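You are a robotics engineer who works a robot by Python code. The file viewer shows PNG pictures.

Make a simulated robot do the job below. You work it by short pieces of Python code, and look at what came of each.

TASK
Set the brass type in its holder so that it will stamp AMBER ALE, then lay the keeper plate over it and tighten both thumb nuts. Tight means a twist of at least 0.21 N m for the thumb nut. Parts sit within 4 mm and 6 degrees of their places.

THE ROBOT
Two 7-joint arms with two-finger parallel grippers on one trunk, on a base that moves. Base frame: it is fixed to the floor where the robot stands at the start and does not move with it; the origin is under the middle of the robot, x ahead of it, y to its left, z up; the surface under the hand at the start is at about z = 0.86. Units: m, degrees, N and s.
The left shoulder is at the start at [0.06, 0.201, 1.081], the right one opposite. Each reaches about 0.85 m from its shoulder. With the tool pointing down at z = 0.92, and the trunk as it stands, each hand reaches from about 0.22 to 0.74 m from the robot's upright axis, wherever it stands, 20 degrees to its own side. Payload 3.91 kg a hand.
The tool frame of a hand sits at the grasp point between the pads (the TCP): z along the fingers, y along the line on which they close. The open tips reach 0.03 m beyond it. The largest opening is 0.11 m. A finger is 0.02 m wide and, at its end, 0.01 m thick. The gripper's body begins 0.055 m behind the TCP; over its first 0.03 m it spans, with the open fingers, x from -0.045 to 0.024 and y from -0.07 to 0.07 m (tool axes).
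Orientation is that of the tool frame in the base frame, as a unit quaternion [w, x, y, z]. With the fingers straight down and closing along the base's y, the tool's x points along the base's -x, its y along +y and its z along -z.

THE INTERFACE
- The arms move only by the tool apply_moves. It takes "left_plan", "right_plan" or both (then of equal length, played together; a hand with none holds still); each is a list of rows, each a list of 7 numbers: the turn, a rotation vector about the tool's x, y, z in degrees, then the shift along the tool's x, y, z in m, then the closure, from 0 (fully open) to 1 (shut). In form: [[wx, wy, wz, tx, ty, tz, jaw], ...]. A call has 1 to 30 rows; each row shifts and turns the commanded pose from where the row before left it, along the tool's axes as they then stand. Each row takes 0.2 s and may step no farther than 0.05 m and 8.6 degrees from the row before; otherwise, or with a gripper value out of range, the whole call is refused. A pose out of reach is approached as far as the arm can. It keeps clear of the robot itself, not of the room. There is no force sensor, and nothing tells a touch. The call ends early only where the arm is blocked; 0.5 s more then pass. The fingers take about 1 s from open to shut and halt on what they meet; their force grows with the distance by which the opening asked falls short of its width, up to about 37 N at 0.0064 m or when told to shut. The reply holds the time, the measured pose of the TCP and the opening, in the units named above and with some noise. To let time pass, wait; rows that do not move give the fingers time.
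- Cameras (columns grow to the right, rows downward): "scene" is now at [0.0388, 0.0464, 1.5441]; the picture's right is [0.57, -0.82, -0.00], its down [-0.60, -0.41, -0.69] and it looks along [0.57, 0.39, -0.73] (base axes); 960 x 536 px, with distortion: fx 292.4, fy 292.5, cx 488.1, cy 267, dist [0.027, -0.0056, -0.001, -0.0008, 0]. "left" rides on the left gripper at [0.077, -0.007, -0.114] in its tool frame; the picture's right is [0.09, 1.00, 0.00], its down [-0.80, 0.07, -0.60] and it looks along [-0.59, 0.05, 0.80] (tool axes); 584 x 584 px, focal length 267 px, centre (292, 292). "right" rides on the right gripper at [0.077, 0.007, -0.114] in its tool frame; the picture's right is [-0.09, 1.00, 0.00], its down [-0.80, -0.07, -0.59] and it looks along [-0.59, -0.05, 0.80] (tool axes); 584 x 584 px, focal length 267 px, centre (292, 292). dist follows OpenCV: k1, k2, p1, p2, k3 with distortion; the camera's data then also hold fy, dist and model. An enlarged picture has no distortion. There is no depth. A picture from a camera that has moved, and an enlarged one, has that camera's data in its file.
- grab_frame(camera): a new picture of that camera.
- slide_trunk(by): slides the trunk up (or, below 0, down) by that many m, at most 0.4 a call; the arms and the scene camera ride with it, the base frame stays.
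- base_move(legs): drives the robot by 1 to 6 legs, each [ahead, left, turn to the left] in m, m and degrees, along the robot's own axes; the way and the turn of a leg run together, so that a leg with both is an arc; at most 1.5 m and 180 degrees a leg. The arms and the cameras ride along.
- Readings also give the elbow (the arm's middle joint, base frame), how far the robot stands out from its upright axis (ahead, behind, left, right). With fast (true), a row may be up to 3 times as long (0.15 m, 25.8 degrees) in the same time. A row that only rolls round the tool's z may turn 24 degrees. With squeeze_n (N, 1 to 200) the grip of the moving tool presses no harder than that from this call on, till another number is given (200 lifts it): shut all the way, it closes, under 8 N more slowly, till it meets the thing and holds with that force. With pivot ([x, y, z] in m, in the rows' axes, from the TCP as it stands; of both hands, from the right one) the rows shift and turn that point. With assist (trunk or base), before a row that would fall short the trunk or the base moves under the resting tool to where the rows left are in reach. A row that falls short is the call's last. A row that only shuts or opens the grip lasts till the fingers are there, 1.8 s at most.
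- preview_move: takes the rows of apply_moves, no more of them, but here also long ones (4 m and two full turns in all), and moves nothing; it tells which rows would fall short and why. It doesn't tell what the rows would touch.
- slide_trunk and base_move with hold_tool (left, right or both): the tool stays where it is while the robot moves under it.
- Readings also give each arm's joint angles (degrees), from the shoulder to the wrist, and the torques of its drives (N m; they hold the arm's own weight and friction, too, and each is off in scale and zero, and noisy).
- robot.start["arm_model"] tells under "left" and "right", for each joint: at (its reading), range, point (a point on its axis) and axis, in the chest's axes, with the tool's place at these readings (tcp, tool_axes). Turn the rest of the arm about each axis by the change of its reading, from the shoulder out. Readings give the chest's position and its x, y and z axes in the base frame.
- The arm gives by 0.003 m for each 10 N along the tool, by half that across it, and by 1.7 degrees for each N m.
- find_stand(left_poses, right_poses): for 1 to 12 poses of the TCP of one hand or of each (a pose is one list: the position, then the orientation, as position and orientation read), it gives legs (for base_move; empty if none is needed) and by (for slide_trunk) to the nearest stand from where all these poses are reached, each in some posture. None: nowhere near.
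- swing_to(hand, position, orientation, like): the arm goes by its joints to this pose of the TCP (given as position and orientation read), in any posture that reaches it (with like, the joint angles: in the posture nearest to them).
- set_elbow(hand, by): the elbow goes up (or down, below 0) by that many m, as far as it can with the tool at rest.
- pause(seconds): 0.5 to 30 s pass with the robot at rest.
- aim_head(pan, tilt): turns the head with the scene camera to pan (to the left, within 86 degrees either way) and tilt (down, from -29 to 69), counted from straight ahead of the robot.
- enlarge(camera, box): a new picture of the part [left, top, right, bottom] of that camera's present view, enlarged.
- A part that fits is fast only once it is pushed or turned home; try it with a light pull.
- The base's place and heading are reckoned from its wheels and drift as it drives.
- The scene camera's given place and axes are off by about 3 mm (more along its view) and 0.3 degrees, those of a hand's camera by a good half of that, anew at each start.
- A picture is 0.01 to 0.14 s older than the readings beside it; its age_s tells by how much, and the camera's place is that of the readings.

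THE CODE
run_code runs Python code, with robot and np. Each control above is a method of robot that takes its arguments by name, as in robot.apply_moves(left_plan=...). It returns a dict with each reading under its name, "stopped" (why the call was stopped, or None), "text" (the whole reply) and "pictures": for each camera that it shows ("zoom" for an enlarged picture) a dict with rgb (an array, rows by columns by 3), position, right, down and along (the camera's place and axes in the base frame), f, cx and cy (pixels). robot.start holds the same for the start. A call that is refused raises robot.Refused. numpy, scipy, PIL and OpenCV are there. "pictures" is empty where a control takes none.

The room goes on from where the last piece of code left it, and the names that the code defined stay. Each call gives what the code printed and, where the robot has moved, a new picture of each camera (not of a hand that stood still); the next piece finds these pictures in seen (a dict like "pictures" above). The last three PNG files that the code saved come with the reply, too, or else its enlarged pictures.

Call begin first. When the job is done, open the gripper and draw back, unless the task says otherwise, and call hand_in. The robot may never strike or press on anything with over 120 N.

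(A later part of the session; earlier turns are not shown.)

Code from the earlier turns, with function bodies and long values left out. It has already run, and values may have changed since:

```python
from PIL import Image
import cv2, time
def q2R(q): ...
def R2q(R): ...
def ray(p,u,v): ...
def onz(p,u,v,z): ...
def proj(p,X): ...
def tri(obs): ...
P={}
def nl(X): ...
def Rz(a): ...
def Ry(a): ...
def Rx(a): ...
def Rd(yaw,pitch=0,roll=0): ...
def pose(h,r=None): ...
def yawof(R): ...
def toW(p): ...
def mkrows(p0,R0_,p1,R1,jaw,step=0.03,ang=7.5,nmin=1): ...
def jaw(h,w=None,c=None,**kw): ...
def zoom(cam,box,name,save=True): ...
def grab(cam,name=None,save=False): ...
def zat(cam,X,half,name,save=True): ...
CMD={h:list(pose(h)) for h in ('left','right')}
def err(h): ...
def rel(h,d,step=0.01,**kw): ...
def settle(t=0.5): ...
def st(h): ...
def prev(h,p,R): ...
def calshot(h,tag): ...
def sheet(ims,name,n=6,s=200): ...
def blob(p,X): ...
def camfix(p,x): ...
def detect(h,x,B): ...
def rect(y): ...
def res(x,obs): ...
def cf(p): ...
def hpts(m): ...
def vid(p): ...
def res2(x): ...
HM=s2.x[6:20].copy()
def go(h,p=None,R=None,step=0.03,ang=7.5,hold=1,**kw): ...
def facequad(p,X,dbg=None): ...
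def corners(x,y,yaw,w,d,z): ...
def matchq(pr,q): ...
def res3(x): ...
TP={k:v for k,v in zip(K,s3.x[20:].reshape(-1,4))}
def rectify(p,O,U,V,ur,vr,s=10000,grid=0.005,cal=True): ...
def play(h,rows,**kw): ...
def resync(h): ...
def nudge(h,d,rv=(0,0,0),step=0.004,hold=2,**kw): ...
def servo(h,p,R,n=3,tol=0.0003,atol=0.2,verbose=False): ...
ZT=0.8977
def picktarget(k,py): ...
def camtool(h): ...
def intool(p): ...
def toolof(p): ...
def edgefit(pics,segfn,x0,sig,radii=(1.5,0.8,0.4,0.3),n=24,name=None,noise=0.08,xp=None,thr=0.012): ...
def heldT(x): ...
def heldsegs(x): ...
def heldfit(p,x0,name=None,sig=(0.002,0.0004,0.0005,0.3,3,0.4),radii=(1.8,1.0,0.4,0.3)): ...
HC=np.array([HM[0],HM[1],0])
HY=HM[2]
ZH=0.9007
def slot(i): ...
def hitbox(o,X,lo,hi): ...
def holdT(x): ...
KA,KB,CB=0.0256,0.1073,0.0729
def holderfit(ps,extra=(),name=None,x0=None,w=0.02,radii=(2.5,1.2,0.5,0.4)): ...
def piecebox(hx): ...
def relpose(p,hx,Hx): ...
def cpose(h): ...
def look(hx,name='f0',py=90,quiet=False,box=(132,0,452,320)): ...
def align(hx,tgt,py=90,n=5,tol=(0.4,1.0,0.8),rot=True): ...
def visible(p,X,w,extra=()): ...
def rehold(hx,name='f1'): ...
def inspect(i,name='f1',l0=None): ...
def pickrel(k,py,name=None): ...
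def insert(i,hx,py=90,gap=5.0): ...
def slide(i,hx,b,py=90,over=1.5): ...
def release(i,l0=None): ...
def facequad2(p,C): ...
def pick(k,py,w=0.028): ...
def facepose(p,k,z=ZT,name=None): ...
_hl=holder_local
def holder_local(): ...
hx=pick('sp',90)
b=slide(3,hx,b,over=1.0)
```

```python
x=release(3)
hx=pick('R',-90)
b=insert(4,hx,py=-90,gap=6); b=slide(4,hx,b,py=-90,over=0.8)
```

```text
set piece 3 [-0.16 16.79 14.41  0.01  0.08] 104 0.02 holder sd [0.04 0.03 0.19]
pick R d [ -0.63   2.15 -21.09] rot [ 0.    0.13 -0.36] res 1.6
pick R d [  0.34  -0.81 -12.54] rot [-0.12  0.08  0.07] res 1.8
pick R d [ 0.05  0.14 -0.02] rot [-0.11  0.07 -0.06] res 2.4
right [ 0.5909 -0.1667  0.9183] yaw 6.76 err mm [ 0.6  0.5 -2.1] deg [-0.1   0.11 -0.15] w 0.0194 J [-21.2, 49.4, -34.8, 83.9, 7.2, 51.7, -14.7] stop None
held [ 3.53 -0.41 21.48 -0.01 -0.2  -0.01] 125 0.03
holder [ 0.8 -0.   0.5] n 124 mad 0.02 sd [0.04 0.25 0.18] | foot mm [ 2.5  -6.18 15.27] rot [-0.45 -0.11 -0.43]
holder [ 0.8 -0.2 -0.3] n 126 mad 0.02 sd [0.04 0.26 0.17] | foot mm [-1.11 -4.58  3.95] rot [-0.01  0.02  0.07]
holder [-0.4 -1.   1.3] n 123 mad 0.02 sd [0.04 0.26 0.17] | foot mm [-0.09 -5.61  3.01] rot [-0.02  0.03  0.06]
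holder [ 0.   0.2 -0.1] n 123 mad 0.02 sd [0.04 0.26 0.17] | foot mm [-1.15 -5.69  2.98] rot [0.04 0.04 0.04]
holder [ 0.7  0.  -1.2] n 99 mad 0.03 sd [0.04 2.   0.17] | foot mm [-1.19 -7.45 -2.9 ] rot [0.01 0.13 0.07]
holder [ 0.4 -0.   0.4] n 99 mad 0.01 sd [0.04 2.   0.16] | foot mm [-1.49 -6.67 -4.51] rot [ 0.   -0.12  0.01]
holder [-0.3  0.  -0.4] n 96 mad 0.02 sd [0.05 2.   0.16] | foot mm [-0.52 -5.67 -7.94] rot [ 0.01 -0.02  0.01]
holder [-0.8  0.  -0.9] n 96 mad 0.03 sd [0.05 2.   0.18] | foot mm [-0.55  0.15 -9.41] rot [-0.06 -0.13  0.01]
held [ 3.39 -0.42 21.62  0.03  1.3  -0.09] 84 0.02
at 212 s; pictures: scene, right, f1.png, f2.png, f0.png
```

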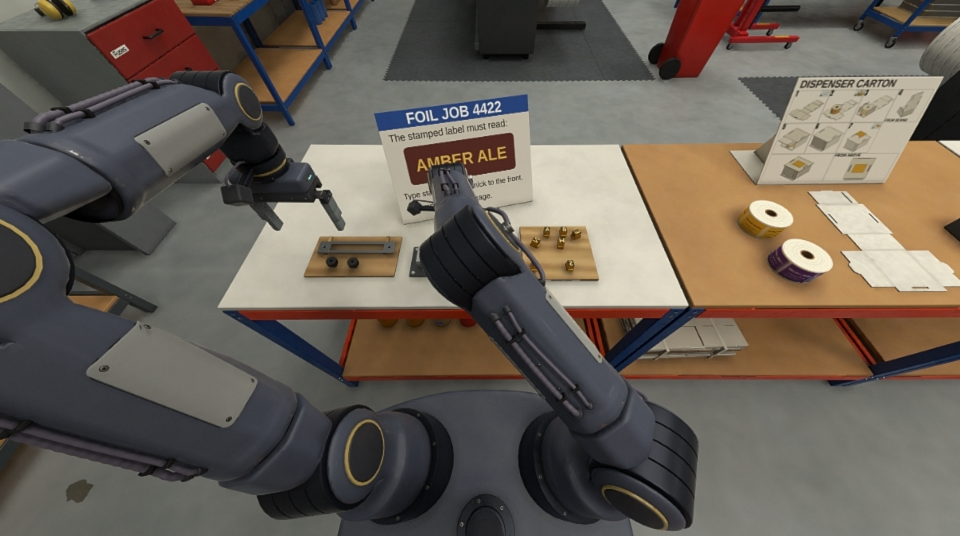

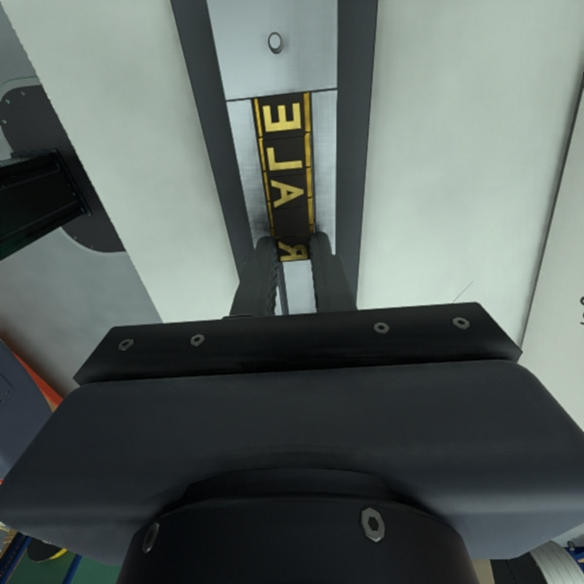

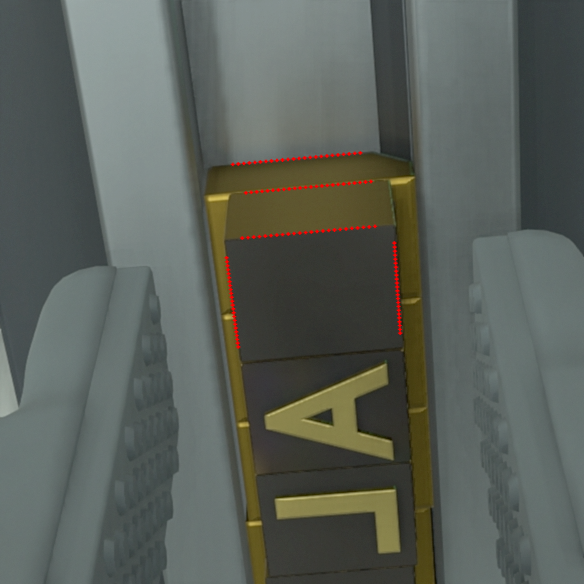

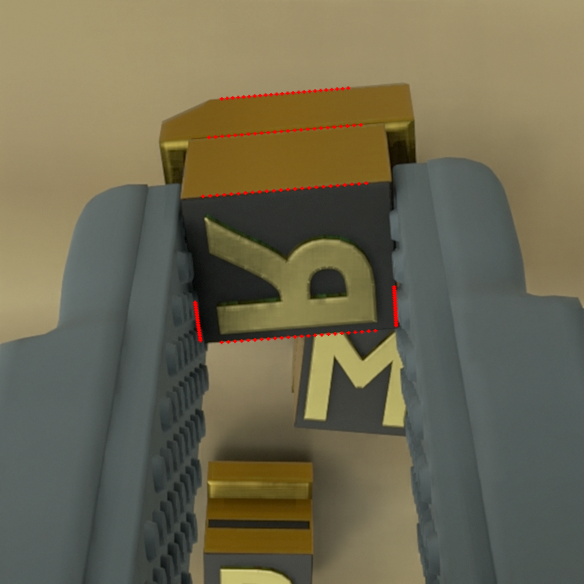

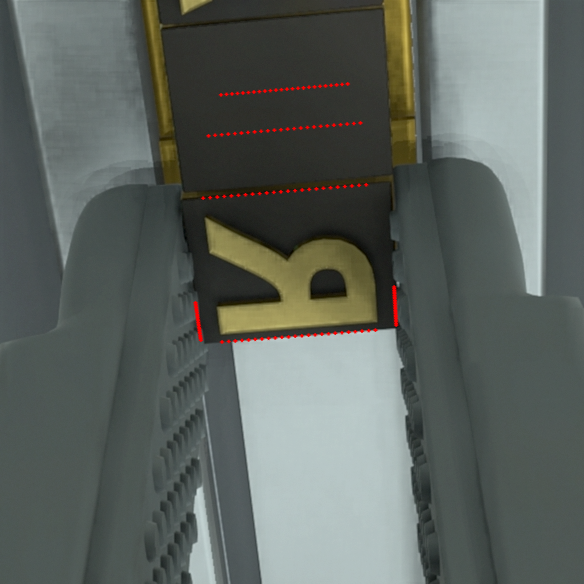

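```python
jaw('right',0.030); nudge('right',[0,-0.002,0.0],step=0.002,hold=0); nudge('right',[0,0,0.035],step=0.01); zoom('right',(192,60,392,260),'f1')
hx=pick('E2',90)
b=insert(5,hx,gap=5.5); b=slide(5,hx,b,over=1.0)
```

```text
pick E2 d [ -0.2    0.22 -20.29] rot [-0.16 -0.24 -0.1 ] res 1.2
pick E2 d [  0.19  -0.77 -10.93] rot [ 0.19 -0.    0.17] res 1.0
pick E2 d [ 0.44 -0.06 -0.12] rot [ 0.18 -0.02  0.09] res 1.1
right [ 0.6515 -0.2098  0.9206] yaw 24.38 err mm [ 0.4 -0.6 -2.2] deg [-0.04 -0.12 -0.13] w 0.0192 J [-11.5, 55.2, -30.8, 66.2, 5.6, 59.9, -34.4] stop None
held [-5.43 -0.24 22.32 -0.02 -0.39  0.  ] 113 0.01
holder [-0.8 -0.  -0.2] n 158 mad 0.03 sd [0.07 0.02 0.22] | foot mm [  0.88 -21.49  14.23] rot [ 0.24  0.01 -0.51]
holder [-0.7 -0.9  0.1] n 145 mad 0.02 sd [0.09 0.02 0.23] | foot mm [ -0.38 -20.39   3.91] rot [ 0.23  0.12 -0.04]
holder [-0.  -0.4  0.7] n 141 mad 0.02 sd [0.1  0.02 0.24] | foot mm [ -0.37 -20.46   3.04] rot [ 0.34  0.14 -0.  ]
holder [ 0.1 -0.2 -0.4] n 141 mad 0.03 sd [0.09 0.02 0.23] | foot mm [ -1.52 -19.63  -1.92] rot [0.13 0.02 0.04]
holder [-0.8  0.3  0.1] n 148 mad 0.04 sd [0.09 0.02 0.23] | foot mm [ -0.46 -19.7   -4.21] rot [ 0.23 -0.06 -0.01]
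holder [-0.7 -0.5 -0.3] n 141 mad 0.02 sd [0.09 0.02 0.23] | foot mm [ -0.1  -20.8   -7.32] rot [ 0.1   0.07 -0.06]
holder [-0.5  0.5  1.2] n 159 mad 0.03 sd [0.08 0.02 0.22] | foot mm [ -0.1  -15.97  -8.9 ] rot [ 0.21 -0.17 -0.1 ]
held [-5.57 -0.27 22.66 -0.02  0.17  0.02] 125 0.02
at 237 s; pictures: scene, right, f1.png, f2.png, f0.png
```

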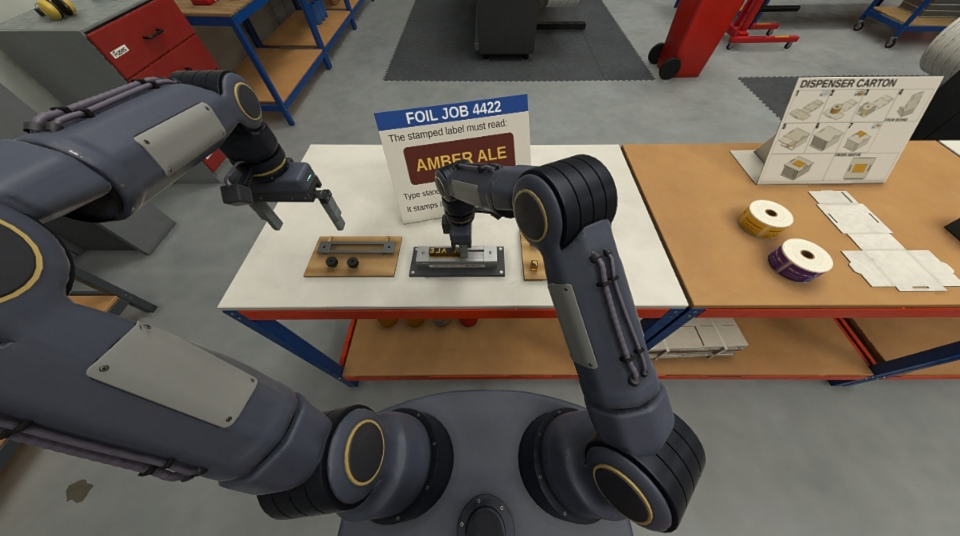

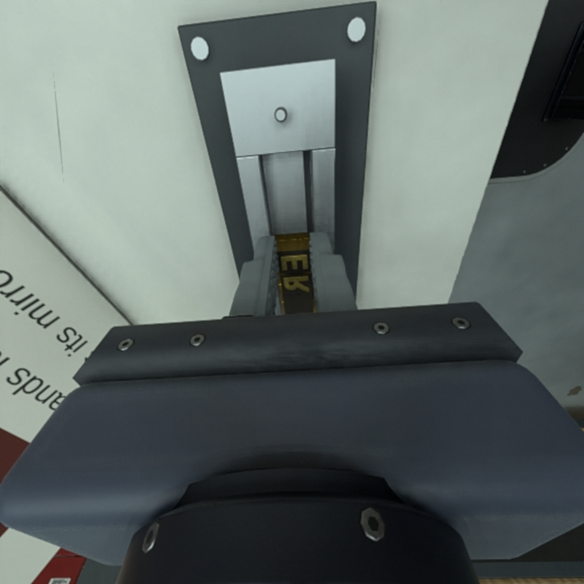

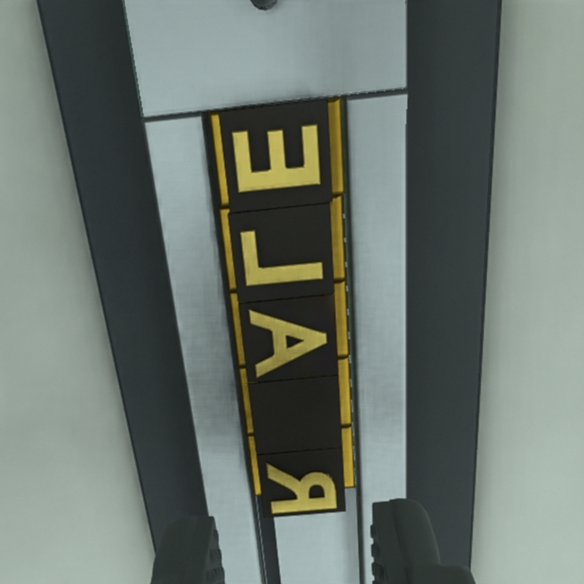

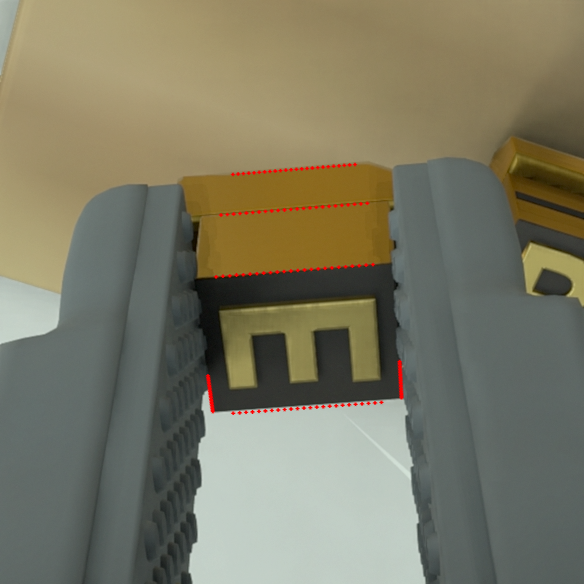

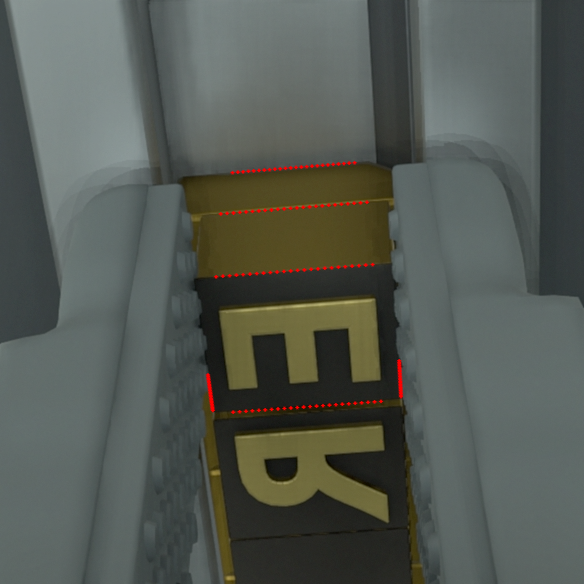

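```python
def snug(i,hx,b,py=90,nmax=3):
    lf=64.9-16*i
    for k in range(nmax):
        if b[1]*1000>lf+0.25: break
        l0=b[1]; nudge('right',[0,0.0009,0],step=0.001); b,rv,Hx=look(hx,None,py=py)
        if k>0 and b[1]-l0<0.0002: break
    rehold(hx,'f0'); return b
b=snug(5,hx,b); x=release(5)
hx=pick('B',90)
b=insert(6,hx,gap=5); b=slide(6,hx,b,over=1.0); b=snug(6,hx,b)
```

```text
holder [-0.3  0.2  0.2] n 158 mad 0.02 sd [0.08 0.02 0.22] | foot mm [ -0.14 -15.1   -8.76] rot [ 0.1  -0.21 -0.17]
holder [-0.3  0.3  0.2] n 160 mad 0.02 sd [0.08 0.02 0.22] | foot mm [ -0.13 -15.08  -8.8 ] rot [-0.01 -0.2  -0.19]
held [-5.48 -0.27 22.58 -0.01  0.04 -0.01] 114 0.03
set piece 5 [ -0.15 -15.08  14.36   0.03   0.02] 95 0.01 holder sd [0.05 0.02 0.21]
pick B d [  0.62  -0.41 -17.94] rot [-0.1  -0.09  0.1 ] res 1.7
pick B d [ -0.53   1.43 -12.78] rot [-0.05 -0.18 -0.02] res 1.1
pick B d [ 0.83 -0.47 -0.36] rot [-0.11 -0.1   0.1 ] res 0.8
right [ 0.6668 -0.1762  0.9191] yaw 90.76 err mm [ 1.5 -1.3 -4.2] deg [ 0.12  0.25 -0.34] w 0.0191 J [-7.0, 56.3, -16.3, 61.6, -7.3, 62.6, -90.3] stop None
held [-4.32 -0.26 22.03  0.03 -0.51 -0.09] 124 0.03
holder [-0.3 -1.1  0.1] n 144 mad 0.03 sd [0.1  0.03 0.23] | foot mm [  0.88 -34.85  15.28] rot [ 0.65  0.04 -0.1 ]
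holder [-1.2 -1.2 -0.6] n 129 mad 0.03 sd [0.12 0.03 0.25] | foot mm [ -0.34 -37.03   3.74] rot [ 0.2   0.12 -0.1 ]
holder [-1.6 -0.3  0.4] n 140 mad 0.03 sd [0.11 0.02 0.24] | foot mm [ -0.8  -36.22   3.21] rot [ 0.32  0.05 -0.1 ]
holder [-0.8  0.2 -0.3] n 134 mad 0.02 sd [0.11 0.02 0.23] | foot mm [ -0.52 -36.34  -3.38] rot [ 0.12  0.17 -0.09]
holder [-1.1 -1.4  0. ] n 132 mad 0.02 sd [0.11 0.02 0.23] | foot mm [ -0.24 -36.41  -5.53] rot [ 0.21  0.08 -0.13]
holder [-1.2  0.   0.5] n 141 mad 0.02 sd [0.11 0.02 0.22] | foot mm [ -0.27 -36.79  -9.2 ] rot [-0.21 -0.12 -0.21]
holder [-0.  -0.4  0. ] n 139 mad 0.03 sd [0.1  0.02 0.23] | foot mm [ -0.18 -31.7   -8.89] rot [-0.21 -0.26 -0.3 ]
held [-4.35 -0.28 22.09  0.04 -0.01 -0.08] 119 0.04
holder [-2.3 -0.9  0.3] n 137 mad 0.02 sd [0.12 0.02 0.23] | foot mm [ -0.25 -30.92  -8.48] rot [-0.26 -0.32 -0.28]
holder [-0.6 -0.6  0.1] n 141 mad 0.02 sd [0.1  0.02 0.23] | foot mm [ -0.23 -30.91  -8.19] rot [-0.25 -0.46 -0.3 ]
held [-4.44 -0.3  22.34  0.05 -0.29 -0.11] 108 0.06
at 264 s; pictures: scene, right, f1.png, f2.png, f0.png
```

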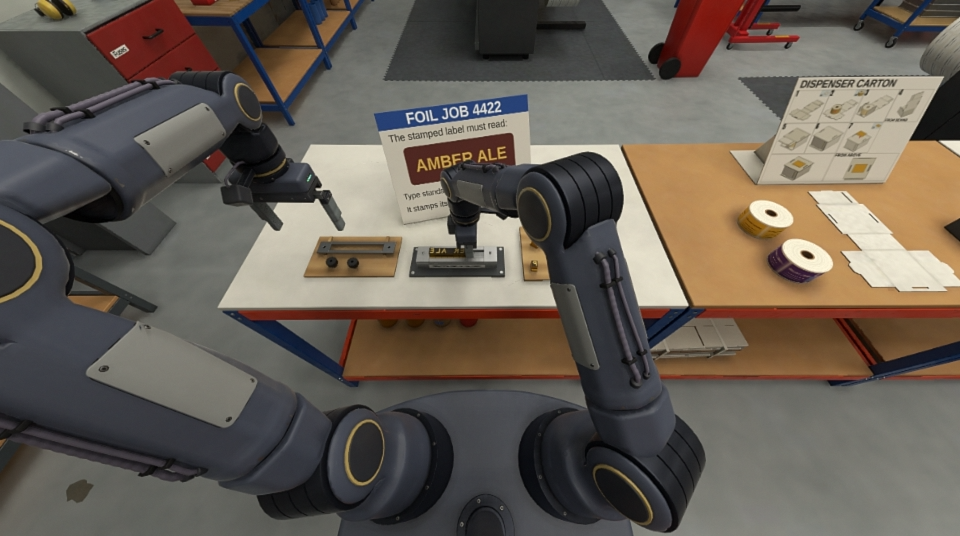

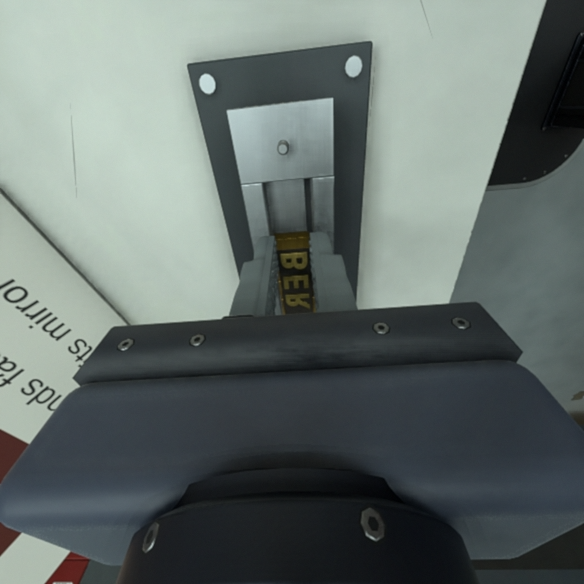

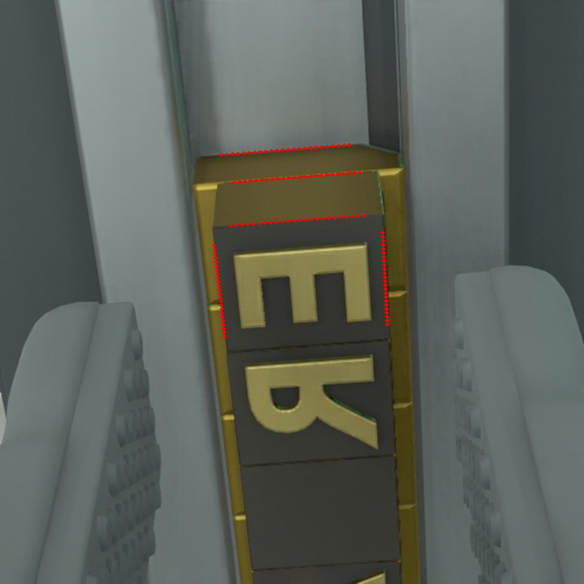

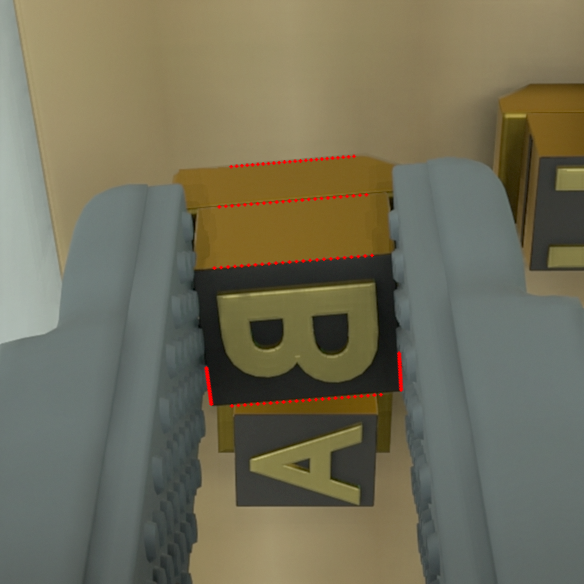

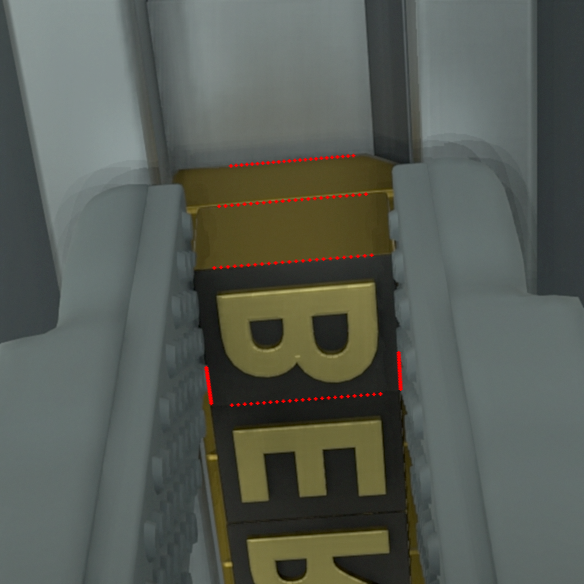

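```python
nudge('right',[0,-0.0005,-0.0008],step=0.001); x=release(6)
hx=pick('M',90)
b=insert(7,hx,gap=5); b=slide(7,hx,b,over=1.0); b=snug(7,hx,b)
```

```text
set piece 6 [  0.33 -31.02  14.45  -0.2    0.12] 104 0.02 holder sd [0.1  0.02 0.24]
pick M d [  0.49   2.62 -17.26] rot [ 0.16 -0.13 -0.19] res 0.8
pick M d [  0.07   0.27 -13.59] rot [-0.29  0.19  0.34] res 1.7
pick M d [-1.29 -0.98 -0.65] rot [-0.19  0.14  0.16] res 2.7
pick M d [ 1.09 -0.07  1.28] rot [-0.28  0.15  0.34] res 0.5
pick M d [ 0.84  0.49 -0.3 ] rot [-0.29  0.22  0.36] res 0.4
right [ 0.6271 -0.154   0.9192] yaw -94.05 err mm [ 2.1 -1.2 -4.5] deg [ 0.01  0.11 -0.27] w 0.0194 J [-30.1, 62.5, -55.9, 74.9, 32.0, 60.4, 73.2] stop None
held [-4.74 -0.3  22.1   0.06 -0.31 -0.08] 131 0.04
holder [-1.4 -1.1  0.1] n 131 mad 0.04 sd [0.12 0.04 0.25] | foot mm [  1.07 -51.8   14.23] rot [ 0.35 -0.12 -0.51]
holder [-0.7 -0.9  0.3] n 120 mad 0.02 sd [0.14 0.04 0.23] | foot mm [ -0.82 -52.4    4.01] rot [-0.13  0.09 -0.01]
holder [-0.7 -1.   0.2] n 119 mad 0.02 sd [0.14 0.04 0.23] | foot mm [ -0.06 -52.41   1.97] rot [-0.07  0.16 -0.01]
holder [-0.4  0.4 -0.5] n 118 mad 0.03 sd [0.14 0.04 0.25] | foot mm [ -1.17 -52.65   3.08] rot [-0.03  0.14  0.07]
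holder [-0.8 -0.5 -0.2] n 120 mad 0.02 sd [0.14 0.04 0.23] | foot mm [ -0.56 -52.24  -3.33] rot [-0.07  0.03  0.03]
holder [-1.  -0.9  0.7] n 117 mad 0.02 sd [0.14 0.04 0.23] | foot mm [ -0.71 -52.32  -5.31] rot [ 0.01 -0.03 -0.02]
holder [-1.1 -0.1  0.5] n 125 mad 0.03 sd [0.15 0.04 0.25] | foot mm [ -0.23 -52.34  -6.24] rot [ 0.31 -0.23 -0.05]
holder [ 0.  -0.3 -1. ] n 132 mad 0.03 sd [0.13 0.04 0.23] | foot mm [ -0.1  -48.71 -10.35] rot [-0.21 -0.38 -0.11]
held [-4.86 -0.28 22.38  0.06 -0.16 -0.07] 126 0.03
holder [-1.9  0.3  0.1] n 125 mad 0.02 sd [0.14 0.03 0.23] | foot mm [ -0.1  -46.89 -10.36] rot [-0.21 -0.29 -0.12]
holder [-0.1 -1.4 -0.4] n 132 mad 0.02 sd [0.12 0.03 0.22] | foot mm [ -0.08 -46.49 -10.38] rot [-0.28 -0.12 -0.14]
held [-4.83 -0.29 22.28  0.06 -0.16 -0.07] 121 0.03
at 299 s; pictures: scene, right, f1.png, f2.png, f0.png
```

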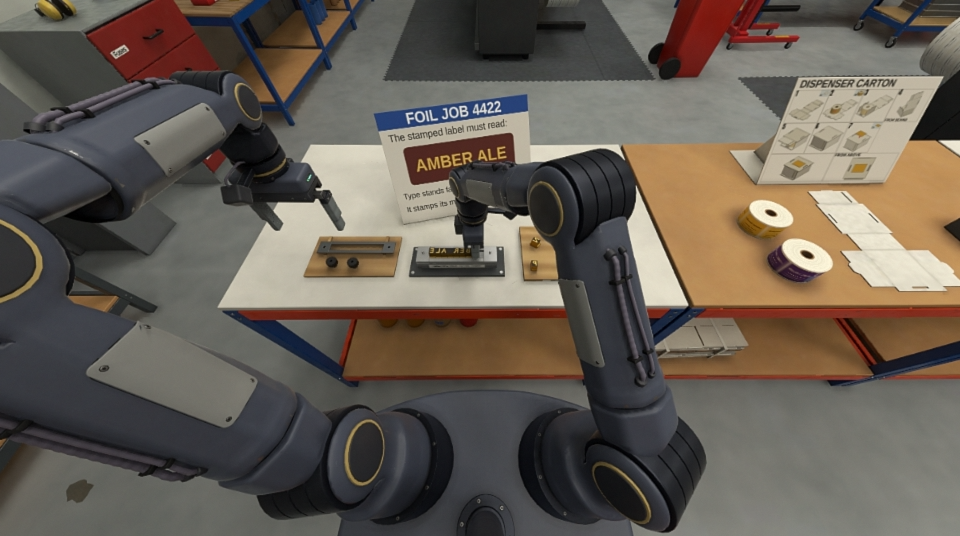

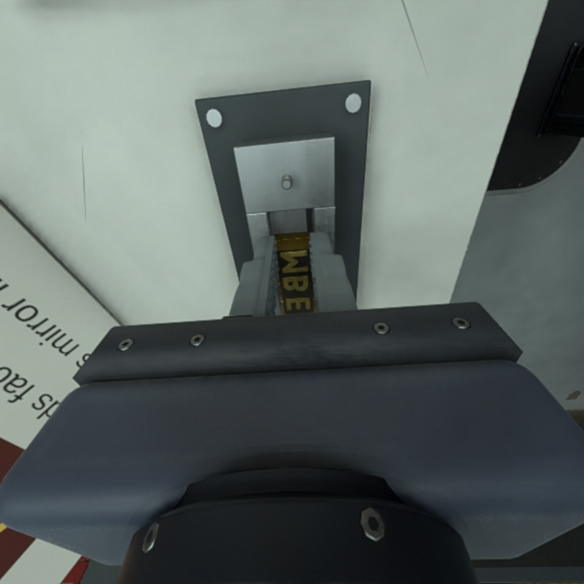

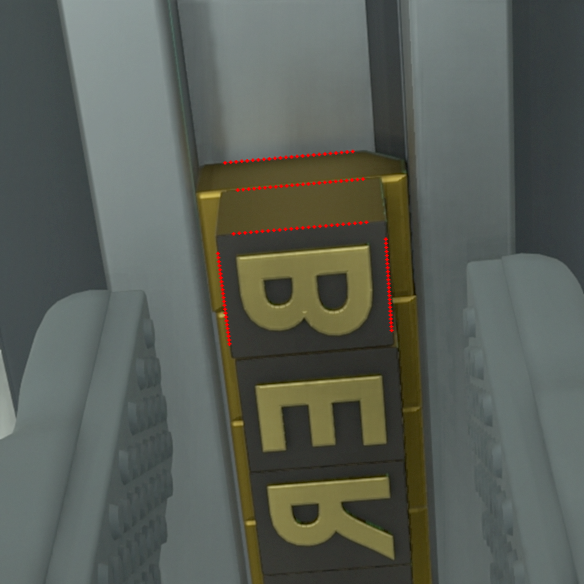

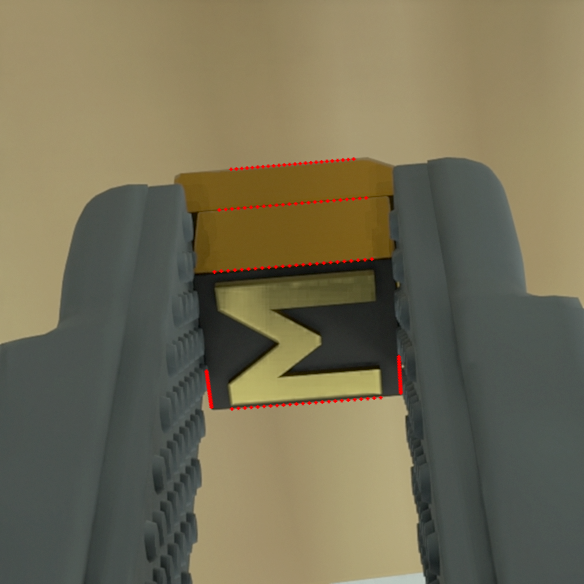

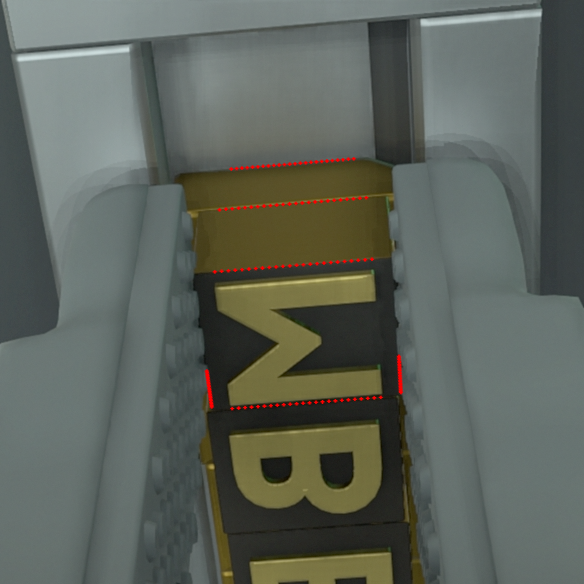

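```python
nudge('right',[0,-0.0005,0.0003],step=0.001); x=release(7)
hx=pick('A1',90)
li=-66.5; R=Rd(90+HY); c=HC+Rz(HY)@np.array([0,li/1000,0])-R@np.array([hx[0],hx[1],0])
go('right',[*CMD['right'][0][:2],0.985],None,hold=0)
go('right',[c[0],c[1],0.99],R,step=0.035,hold=0)
go('right',[c[0],c[1],ZH+hx[2]+0.024+0.025],R,step=0.012,hold=2)
b,rv=align(hx,(-0.5,li,18),tol=(0.8,0.8,1.5))
nudge('right',np.array([-0.0005,li/1000,0.004])-b); b,rv=align(hx,(-0.5,-63.8,2.5),tol=(0.5,0.5,1.0)); rehold(hx,'f1')
```

```text
set piece 7 [ -0.08 -46.57  14.44  -0.21  -0.61] 83 0.05 holder sd [0.13 0.03 0.25]
pick A1 d [  0.42   0.82 -19.  ] rot [ 0.15 -0.11  0.22] res 0.6
pick A1 d [  0.52   0.83 -11.49] rot [-0.37  0.36  0.23] res 0.4
pick A1 d [ 0.3  -0.93  0.24] rot [-0.29  0.23  0.19] res 1.7
pick A1 d [ 0.21 -0.8   0.73] rot [-0.29  0.26  0.04] res 1.8
right [ 0.6669 -0.1279  0.9196] yaw 85.62 err mm [ 0.7 -0.4 -4.1] deg [ 0.01  0.08 -0.43] w 0.0192 J [-11.9, 57.9, -16.9, 61.9, -6.3, 62.3, -80.7] stop None
held [-4.05 -0.25 22.1   0.02  0.17 -0.06] 127 0.04
holder [-0.8 -0.6  0.8] n 115 mad 0.02 sd [0.15 0.06 0.26] | foot mm [ -0.18 -65.33  19.57] rot [-0.19 -0.17 -0.69]
holder [-1.5 -1.3  0.7] n 117 mad 0.02 sd [0.15 0.06 0.25] | foot mm [  0.91 -66.83  17.87] rot [ 0.13 -0.19  0.16]
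holder [-1.2 -0.7  1.4] n 118 mad 0.02 sd [0.15 0.06 0.24] | foot mm [ -0.73 -66.81  17.83] rot [ 0.15 -0.11  0.17]
holder [-1.6  0.2  0.5] n 88 mad 0.01 sd [0.17 0.07 0.34] | foot mm [  0.11 -67.58   3.36] rot [ 0.08 -0.07  0.16]
holder [-1.1 -0.7  1.1] n 119 mad 0.02 sd [0.15 0.06 0.23] | foot mm [ -0.96 -63.67   3.37] rot [ 0.22 -0.11  0.21]
held [-4.21 -0.29 22.37  0.04  0.46 -0.07] 129 0.02
at 321 s; pictures: scene, right, f2.png, f0.png, f1.png
```

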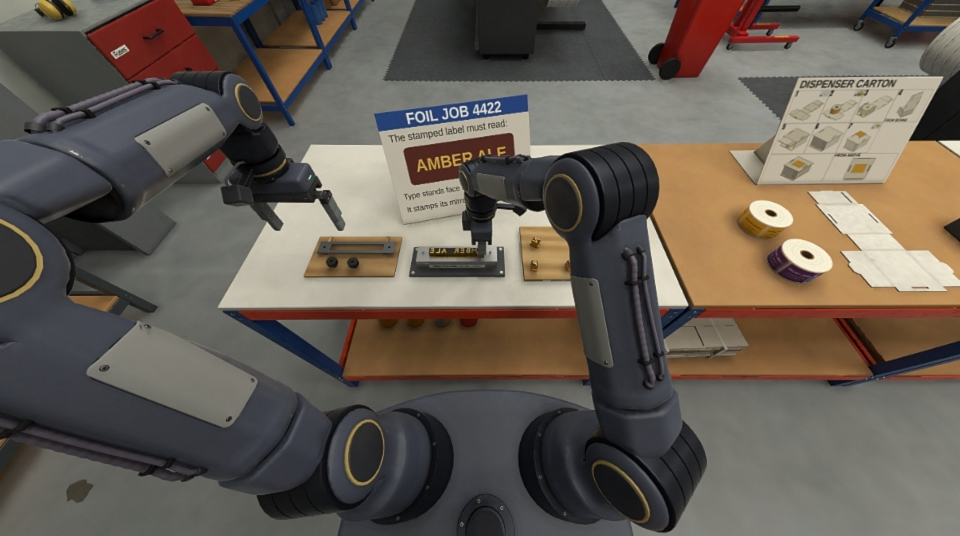

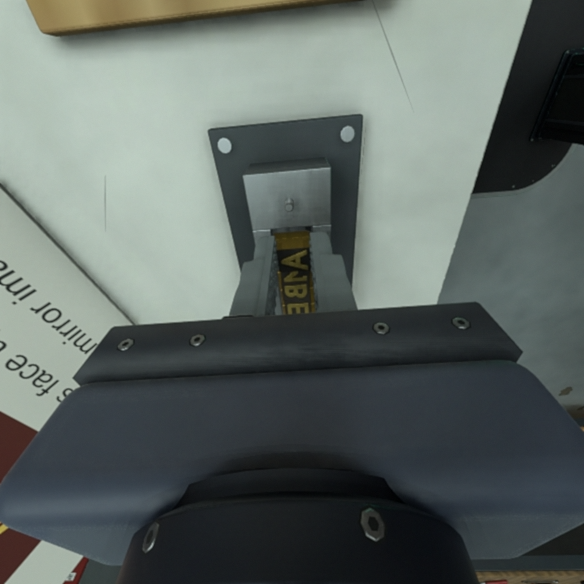

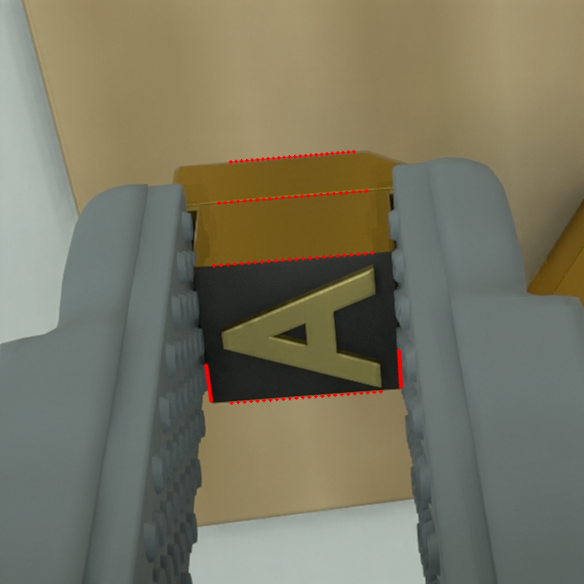

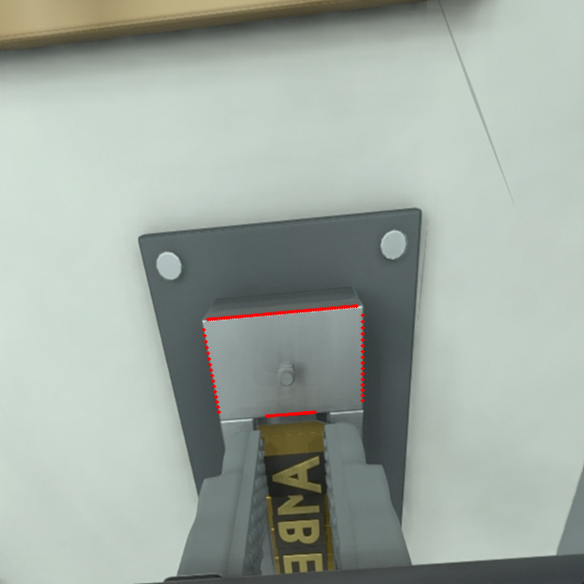

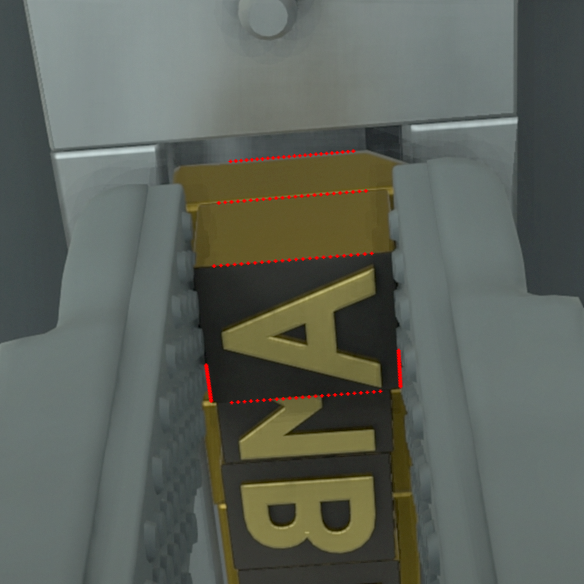

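```python
nudge('right',[0,0.0004,-0.002],step=0.002); b,rv,Hx=look(hx,None)
for k in range(7):
    if b[2]<-0.0085: break
    dz=max(-0.0025,-0.0095-b[2]); z0=b[2]
    nudge('right',[0,0,dz],step=0.0015); b,rv,Hx=look(hx,None); 
    if k>0 and z0-b[2]<0.0005 and last<0.0005: print('blocked?'); break
    last=z0-b[2]
rehold(hx,'f1')
```

```text
holder [-0.6  0.2  0.4] n 117 mad 0.02 sd [0.16 0.06 0.24] | foot mm [ -1.04 -62.65   0.88] rot [ 0.23 -0.15  0.19]
holder [-0.6 -1.   1.3] n 110 mad 0.02 sd [0.15 0.05 0.24] | foot mm [ -1.13 -62.82  -1.44] rot [ 0.14 -0.08  0.19]
holder [-0.5 -1.3  0.6] n 116 mad 0.02 sd [0.15 0.06 0.23] | foot mm [ -0.03 -62.51  -3.48] rot [ 0.03 -0.14  0.12]
holder [-1.7 -1.2  0.9] n 102 mad 0.02 sd [0.16 0.06 0.29] | foot mm [ -1.12 -62.54  -4.82] rot [-0.09 -0.18  0.07]
holder [-1.4 -1.7  1. ] n 86 mad 0.01 sd [0.17 0.09 0.39] | foot mm [ -0.17 -62.54  -8.22] rot [ 0.16 -0.    0.11]
holder [-1.9 -1.5  1.3] n 101 mad 0.02 sd [0.17 0.07 0.31] | foot mm [ -0.2  -62.57  -9.65] rot [0.14 0.01 0.05]
held [-4.11 -0.28 22.33  0.06  1.52 -0.08] 111 0.02
at 326 s; pictures: scene, right, f1.png
```

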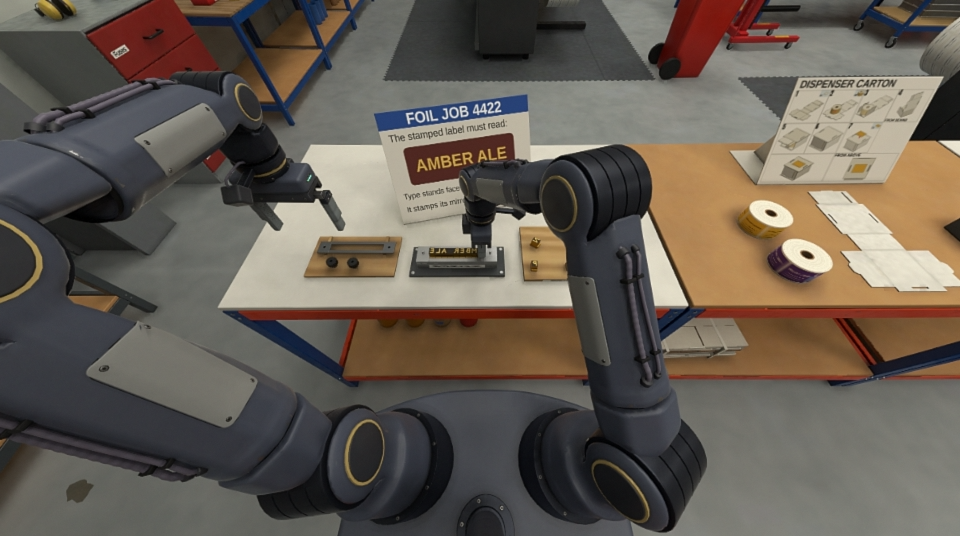

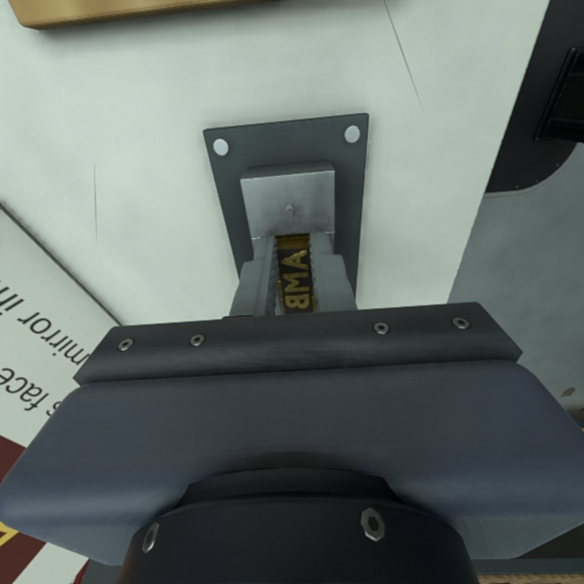

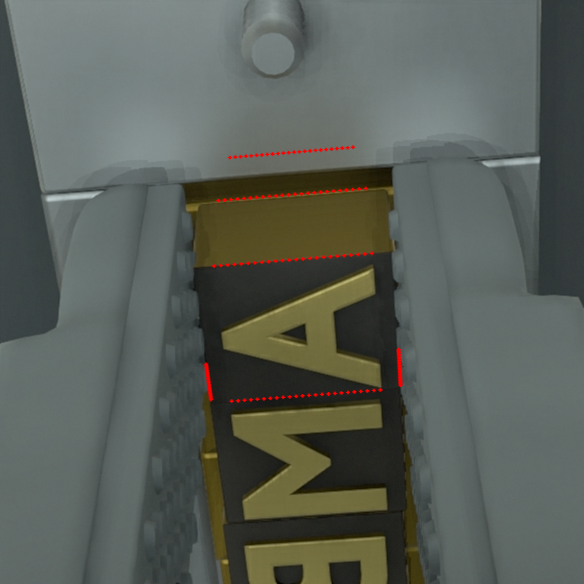

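```python
nudge('right',[0,-0.0005,0],step=0.001); jaw('right',0.030); nudge('right',[0,0,0.05],step=0.01)
go('right',[0.585,0.133,0.99],Rd(0),hold=2); jaw('right',0.11)
p=zat('right',[0.5787,0.133,0.91],125,'row')
Image.fromarray(p['rgb'][::-1,::-1]).save('row.png')
go('right',[0.52,-0.1,1.08],Rd(0),hold=2)
zat('scene',[0.5787,0.133,0.91],32,'srow'); zat('scene',[0.60,0.42,0.88],36,'skeep')
```

```text
at 337 s; pictures: scene, right, row.png, srow.png, skeep.png
```

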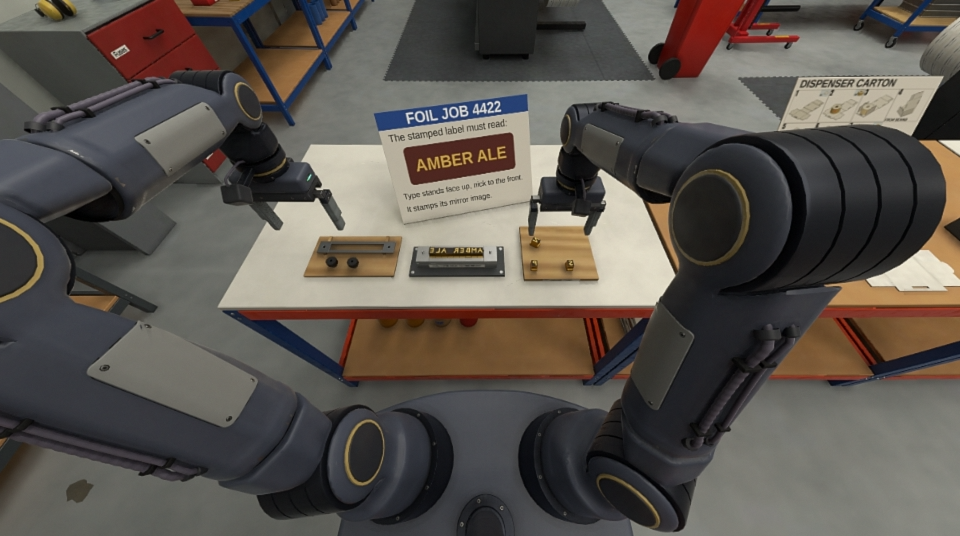

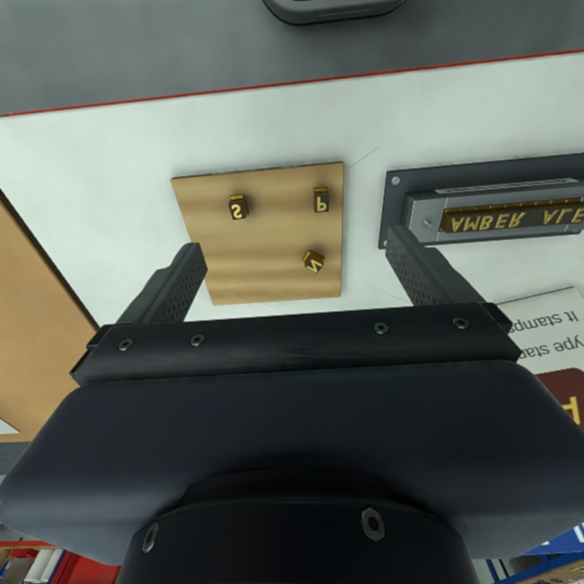

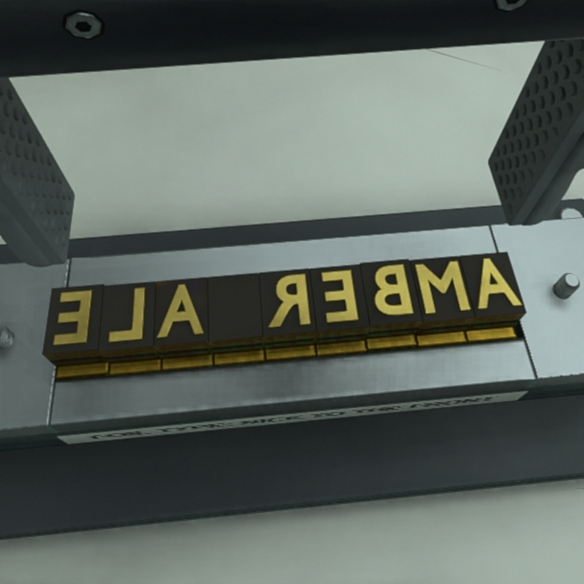

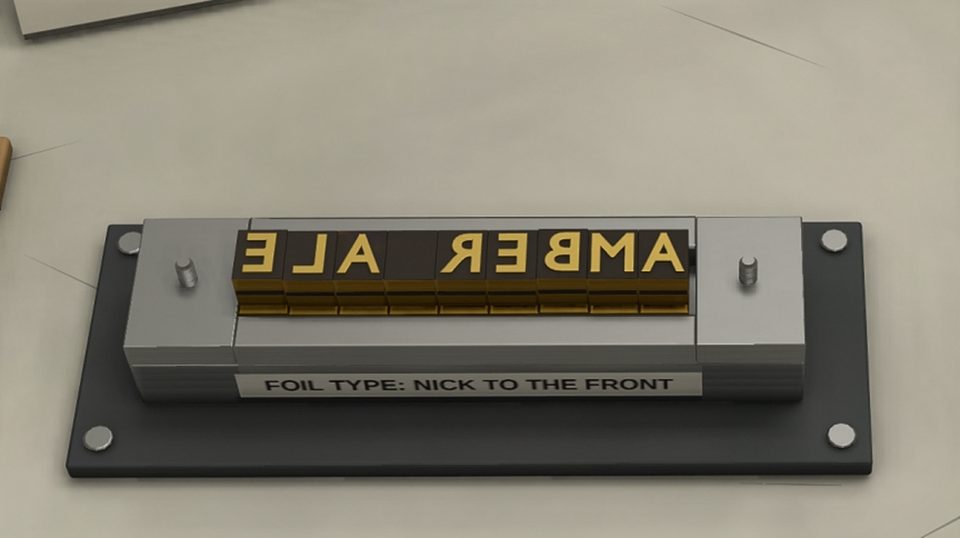

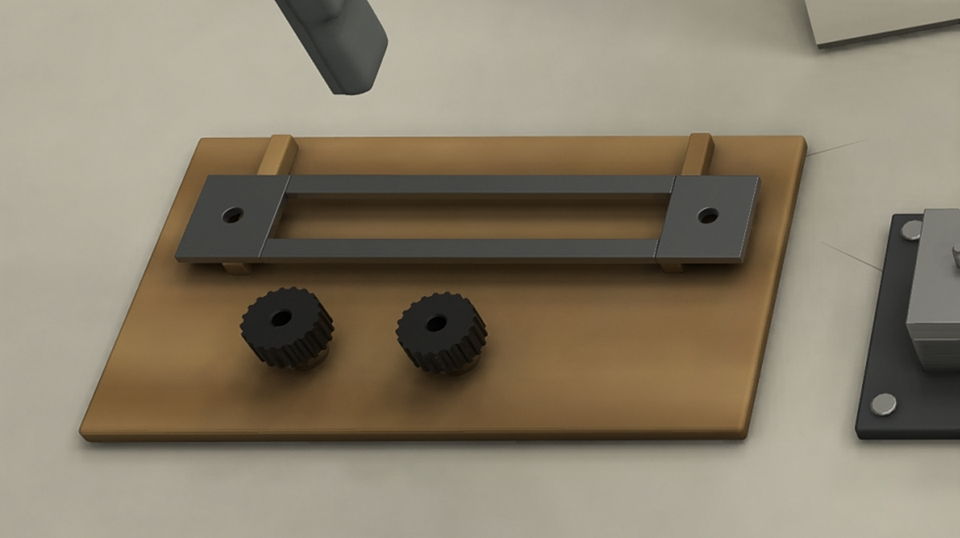

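```python
go('right',[0.50,-0.22,1.08],Rd(0),hold=1)
resync('left'); H3=hpts(HM); B0=np.array([H3['bolt'+k] for k in ['FR','FL','BR','BL']])
for k,(p,R) in enumerate([([0.61,0.14,1.05],Rd(0)),([0.56,0.13,1.0],Rd(0,-20)),([0.60,0.20,0.98],Rd(0)),([0.578,0.17,0.995],Rd(90)),([0.578,0.06,1.02],Rd(90)),([0.578,0.17,1.0],Rd(90,25)),([0.578,0.10,1.0],Rd(-90)),([0.578,0.10,1.0],Rd(-90,25)),([0.578,0.21,1.02],Rd(-90))]):
    if k==0: go('left',[0.52,0.14,1.08],R)
    r=go('left',p,R); calshot('left',f'l{k}')
obsL=detect('left',np.zeros(6),B0); print(len(obsL))
```

```text
left [0.6102 0.1387 1.0502] yaw -0.10 err mm [ 0.2 -1.3  0.2] deg [ 0.03  0.23 -0.1 ] w 0.1099 J [-15.7, 43.9, 5.4, 68.4, -23.3, 76.3, 27.7] stop None
left [0.5589 0.1338 1.0011] yaw 0.03 err mm [-1.1  3.8  1.1] deg [ 0.05 -0.11  0.03] w 0.1099 J [-24.0, 32.7, -2.5, 101.9, -39.5, 40.1, 48.6] stop None
left [0.6002 0.2035 0.9842] yaw 0.13 err mm [0.2 3.5 4.2] deg [0.02 0.11 0.13] w 0.1099 J [-7.8, 42.4, 3.3, 79.4, -24.6, 64.2, 23.0] stop None
left [0.5752 0.1722 0.9933] yaw 90.03 err mm [-2.8  2.2 -1.7] deg [-0.05  0.25  0.03] w 0.1099 J [-24.4, 41.1, -15.8, 83.7, -10.5, 61.2, 108.2] stop None
left [0.5772 0.063  1.0202] yaw 89.94 err mm [-0.8  3.   0.2] deg [ 0.07  0.48 -0.06] w 0.1099 J [-34.2, 48.2, -14.1, 72.8, -8.2, 68.5, 118.2] stop None
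left [0.5741 0.1758 0.9989] yaw 90.05 err mm [-3.9  5.8 -1.1] deg [0.04 0.03 0.05] w 0.1099 J [-5.5, 36.3, -2.9, 87.2, 8.0, 56.2, 89.4] stop None
left [0.5773 0.1009 0.9992] yaw -89.81 err mm [-0.7  0.9 -0.8] deg [ 0.16 -0.02  0.19] w 0.1099 J [-7.2, 47.5, 24.5, 78.6, -38.2, 71.2, -46.0] stop None
left [0.5774 0.1018 1.0005] yaw -89.68 err mm [-0.6  1.8  0.5] deg [-0.1   0.    0.32] w 0.1099 J [-21.2, 55.6, 14.9, 69.8, -48.5, 88.6, -40.2] stop None
left [0.5757 0.2105 1.0216] yaw -89.97 err mm [-2.3  0.5  1.6] deg [-0.07  0.09  0.03] w 0.1099 J [4.8, 37.9, 24.7, 83.2, -36.2, 71.6, -58.6] stop None
21
at 365 s; pictures: scene, right, left, sheet.png
```

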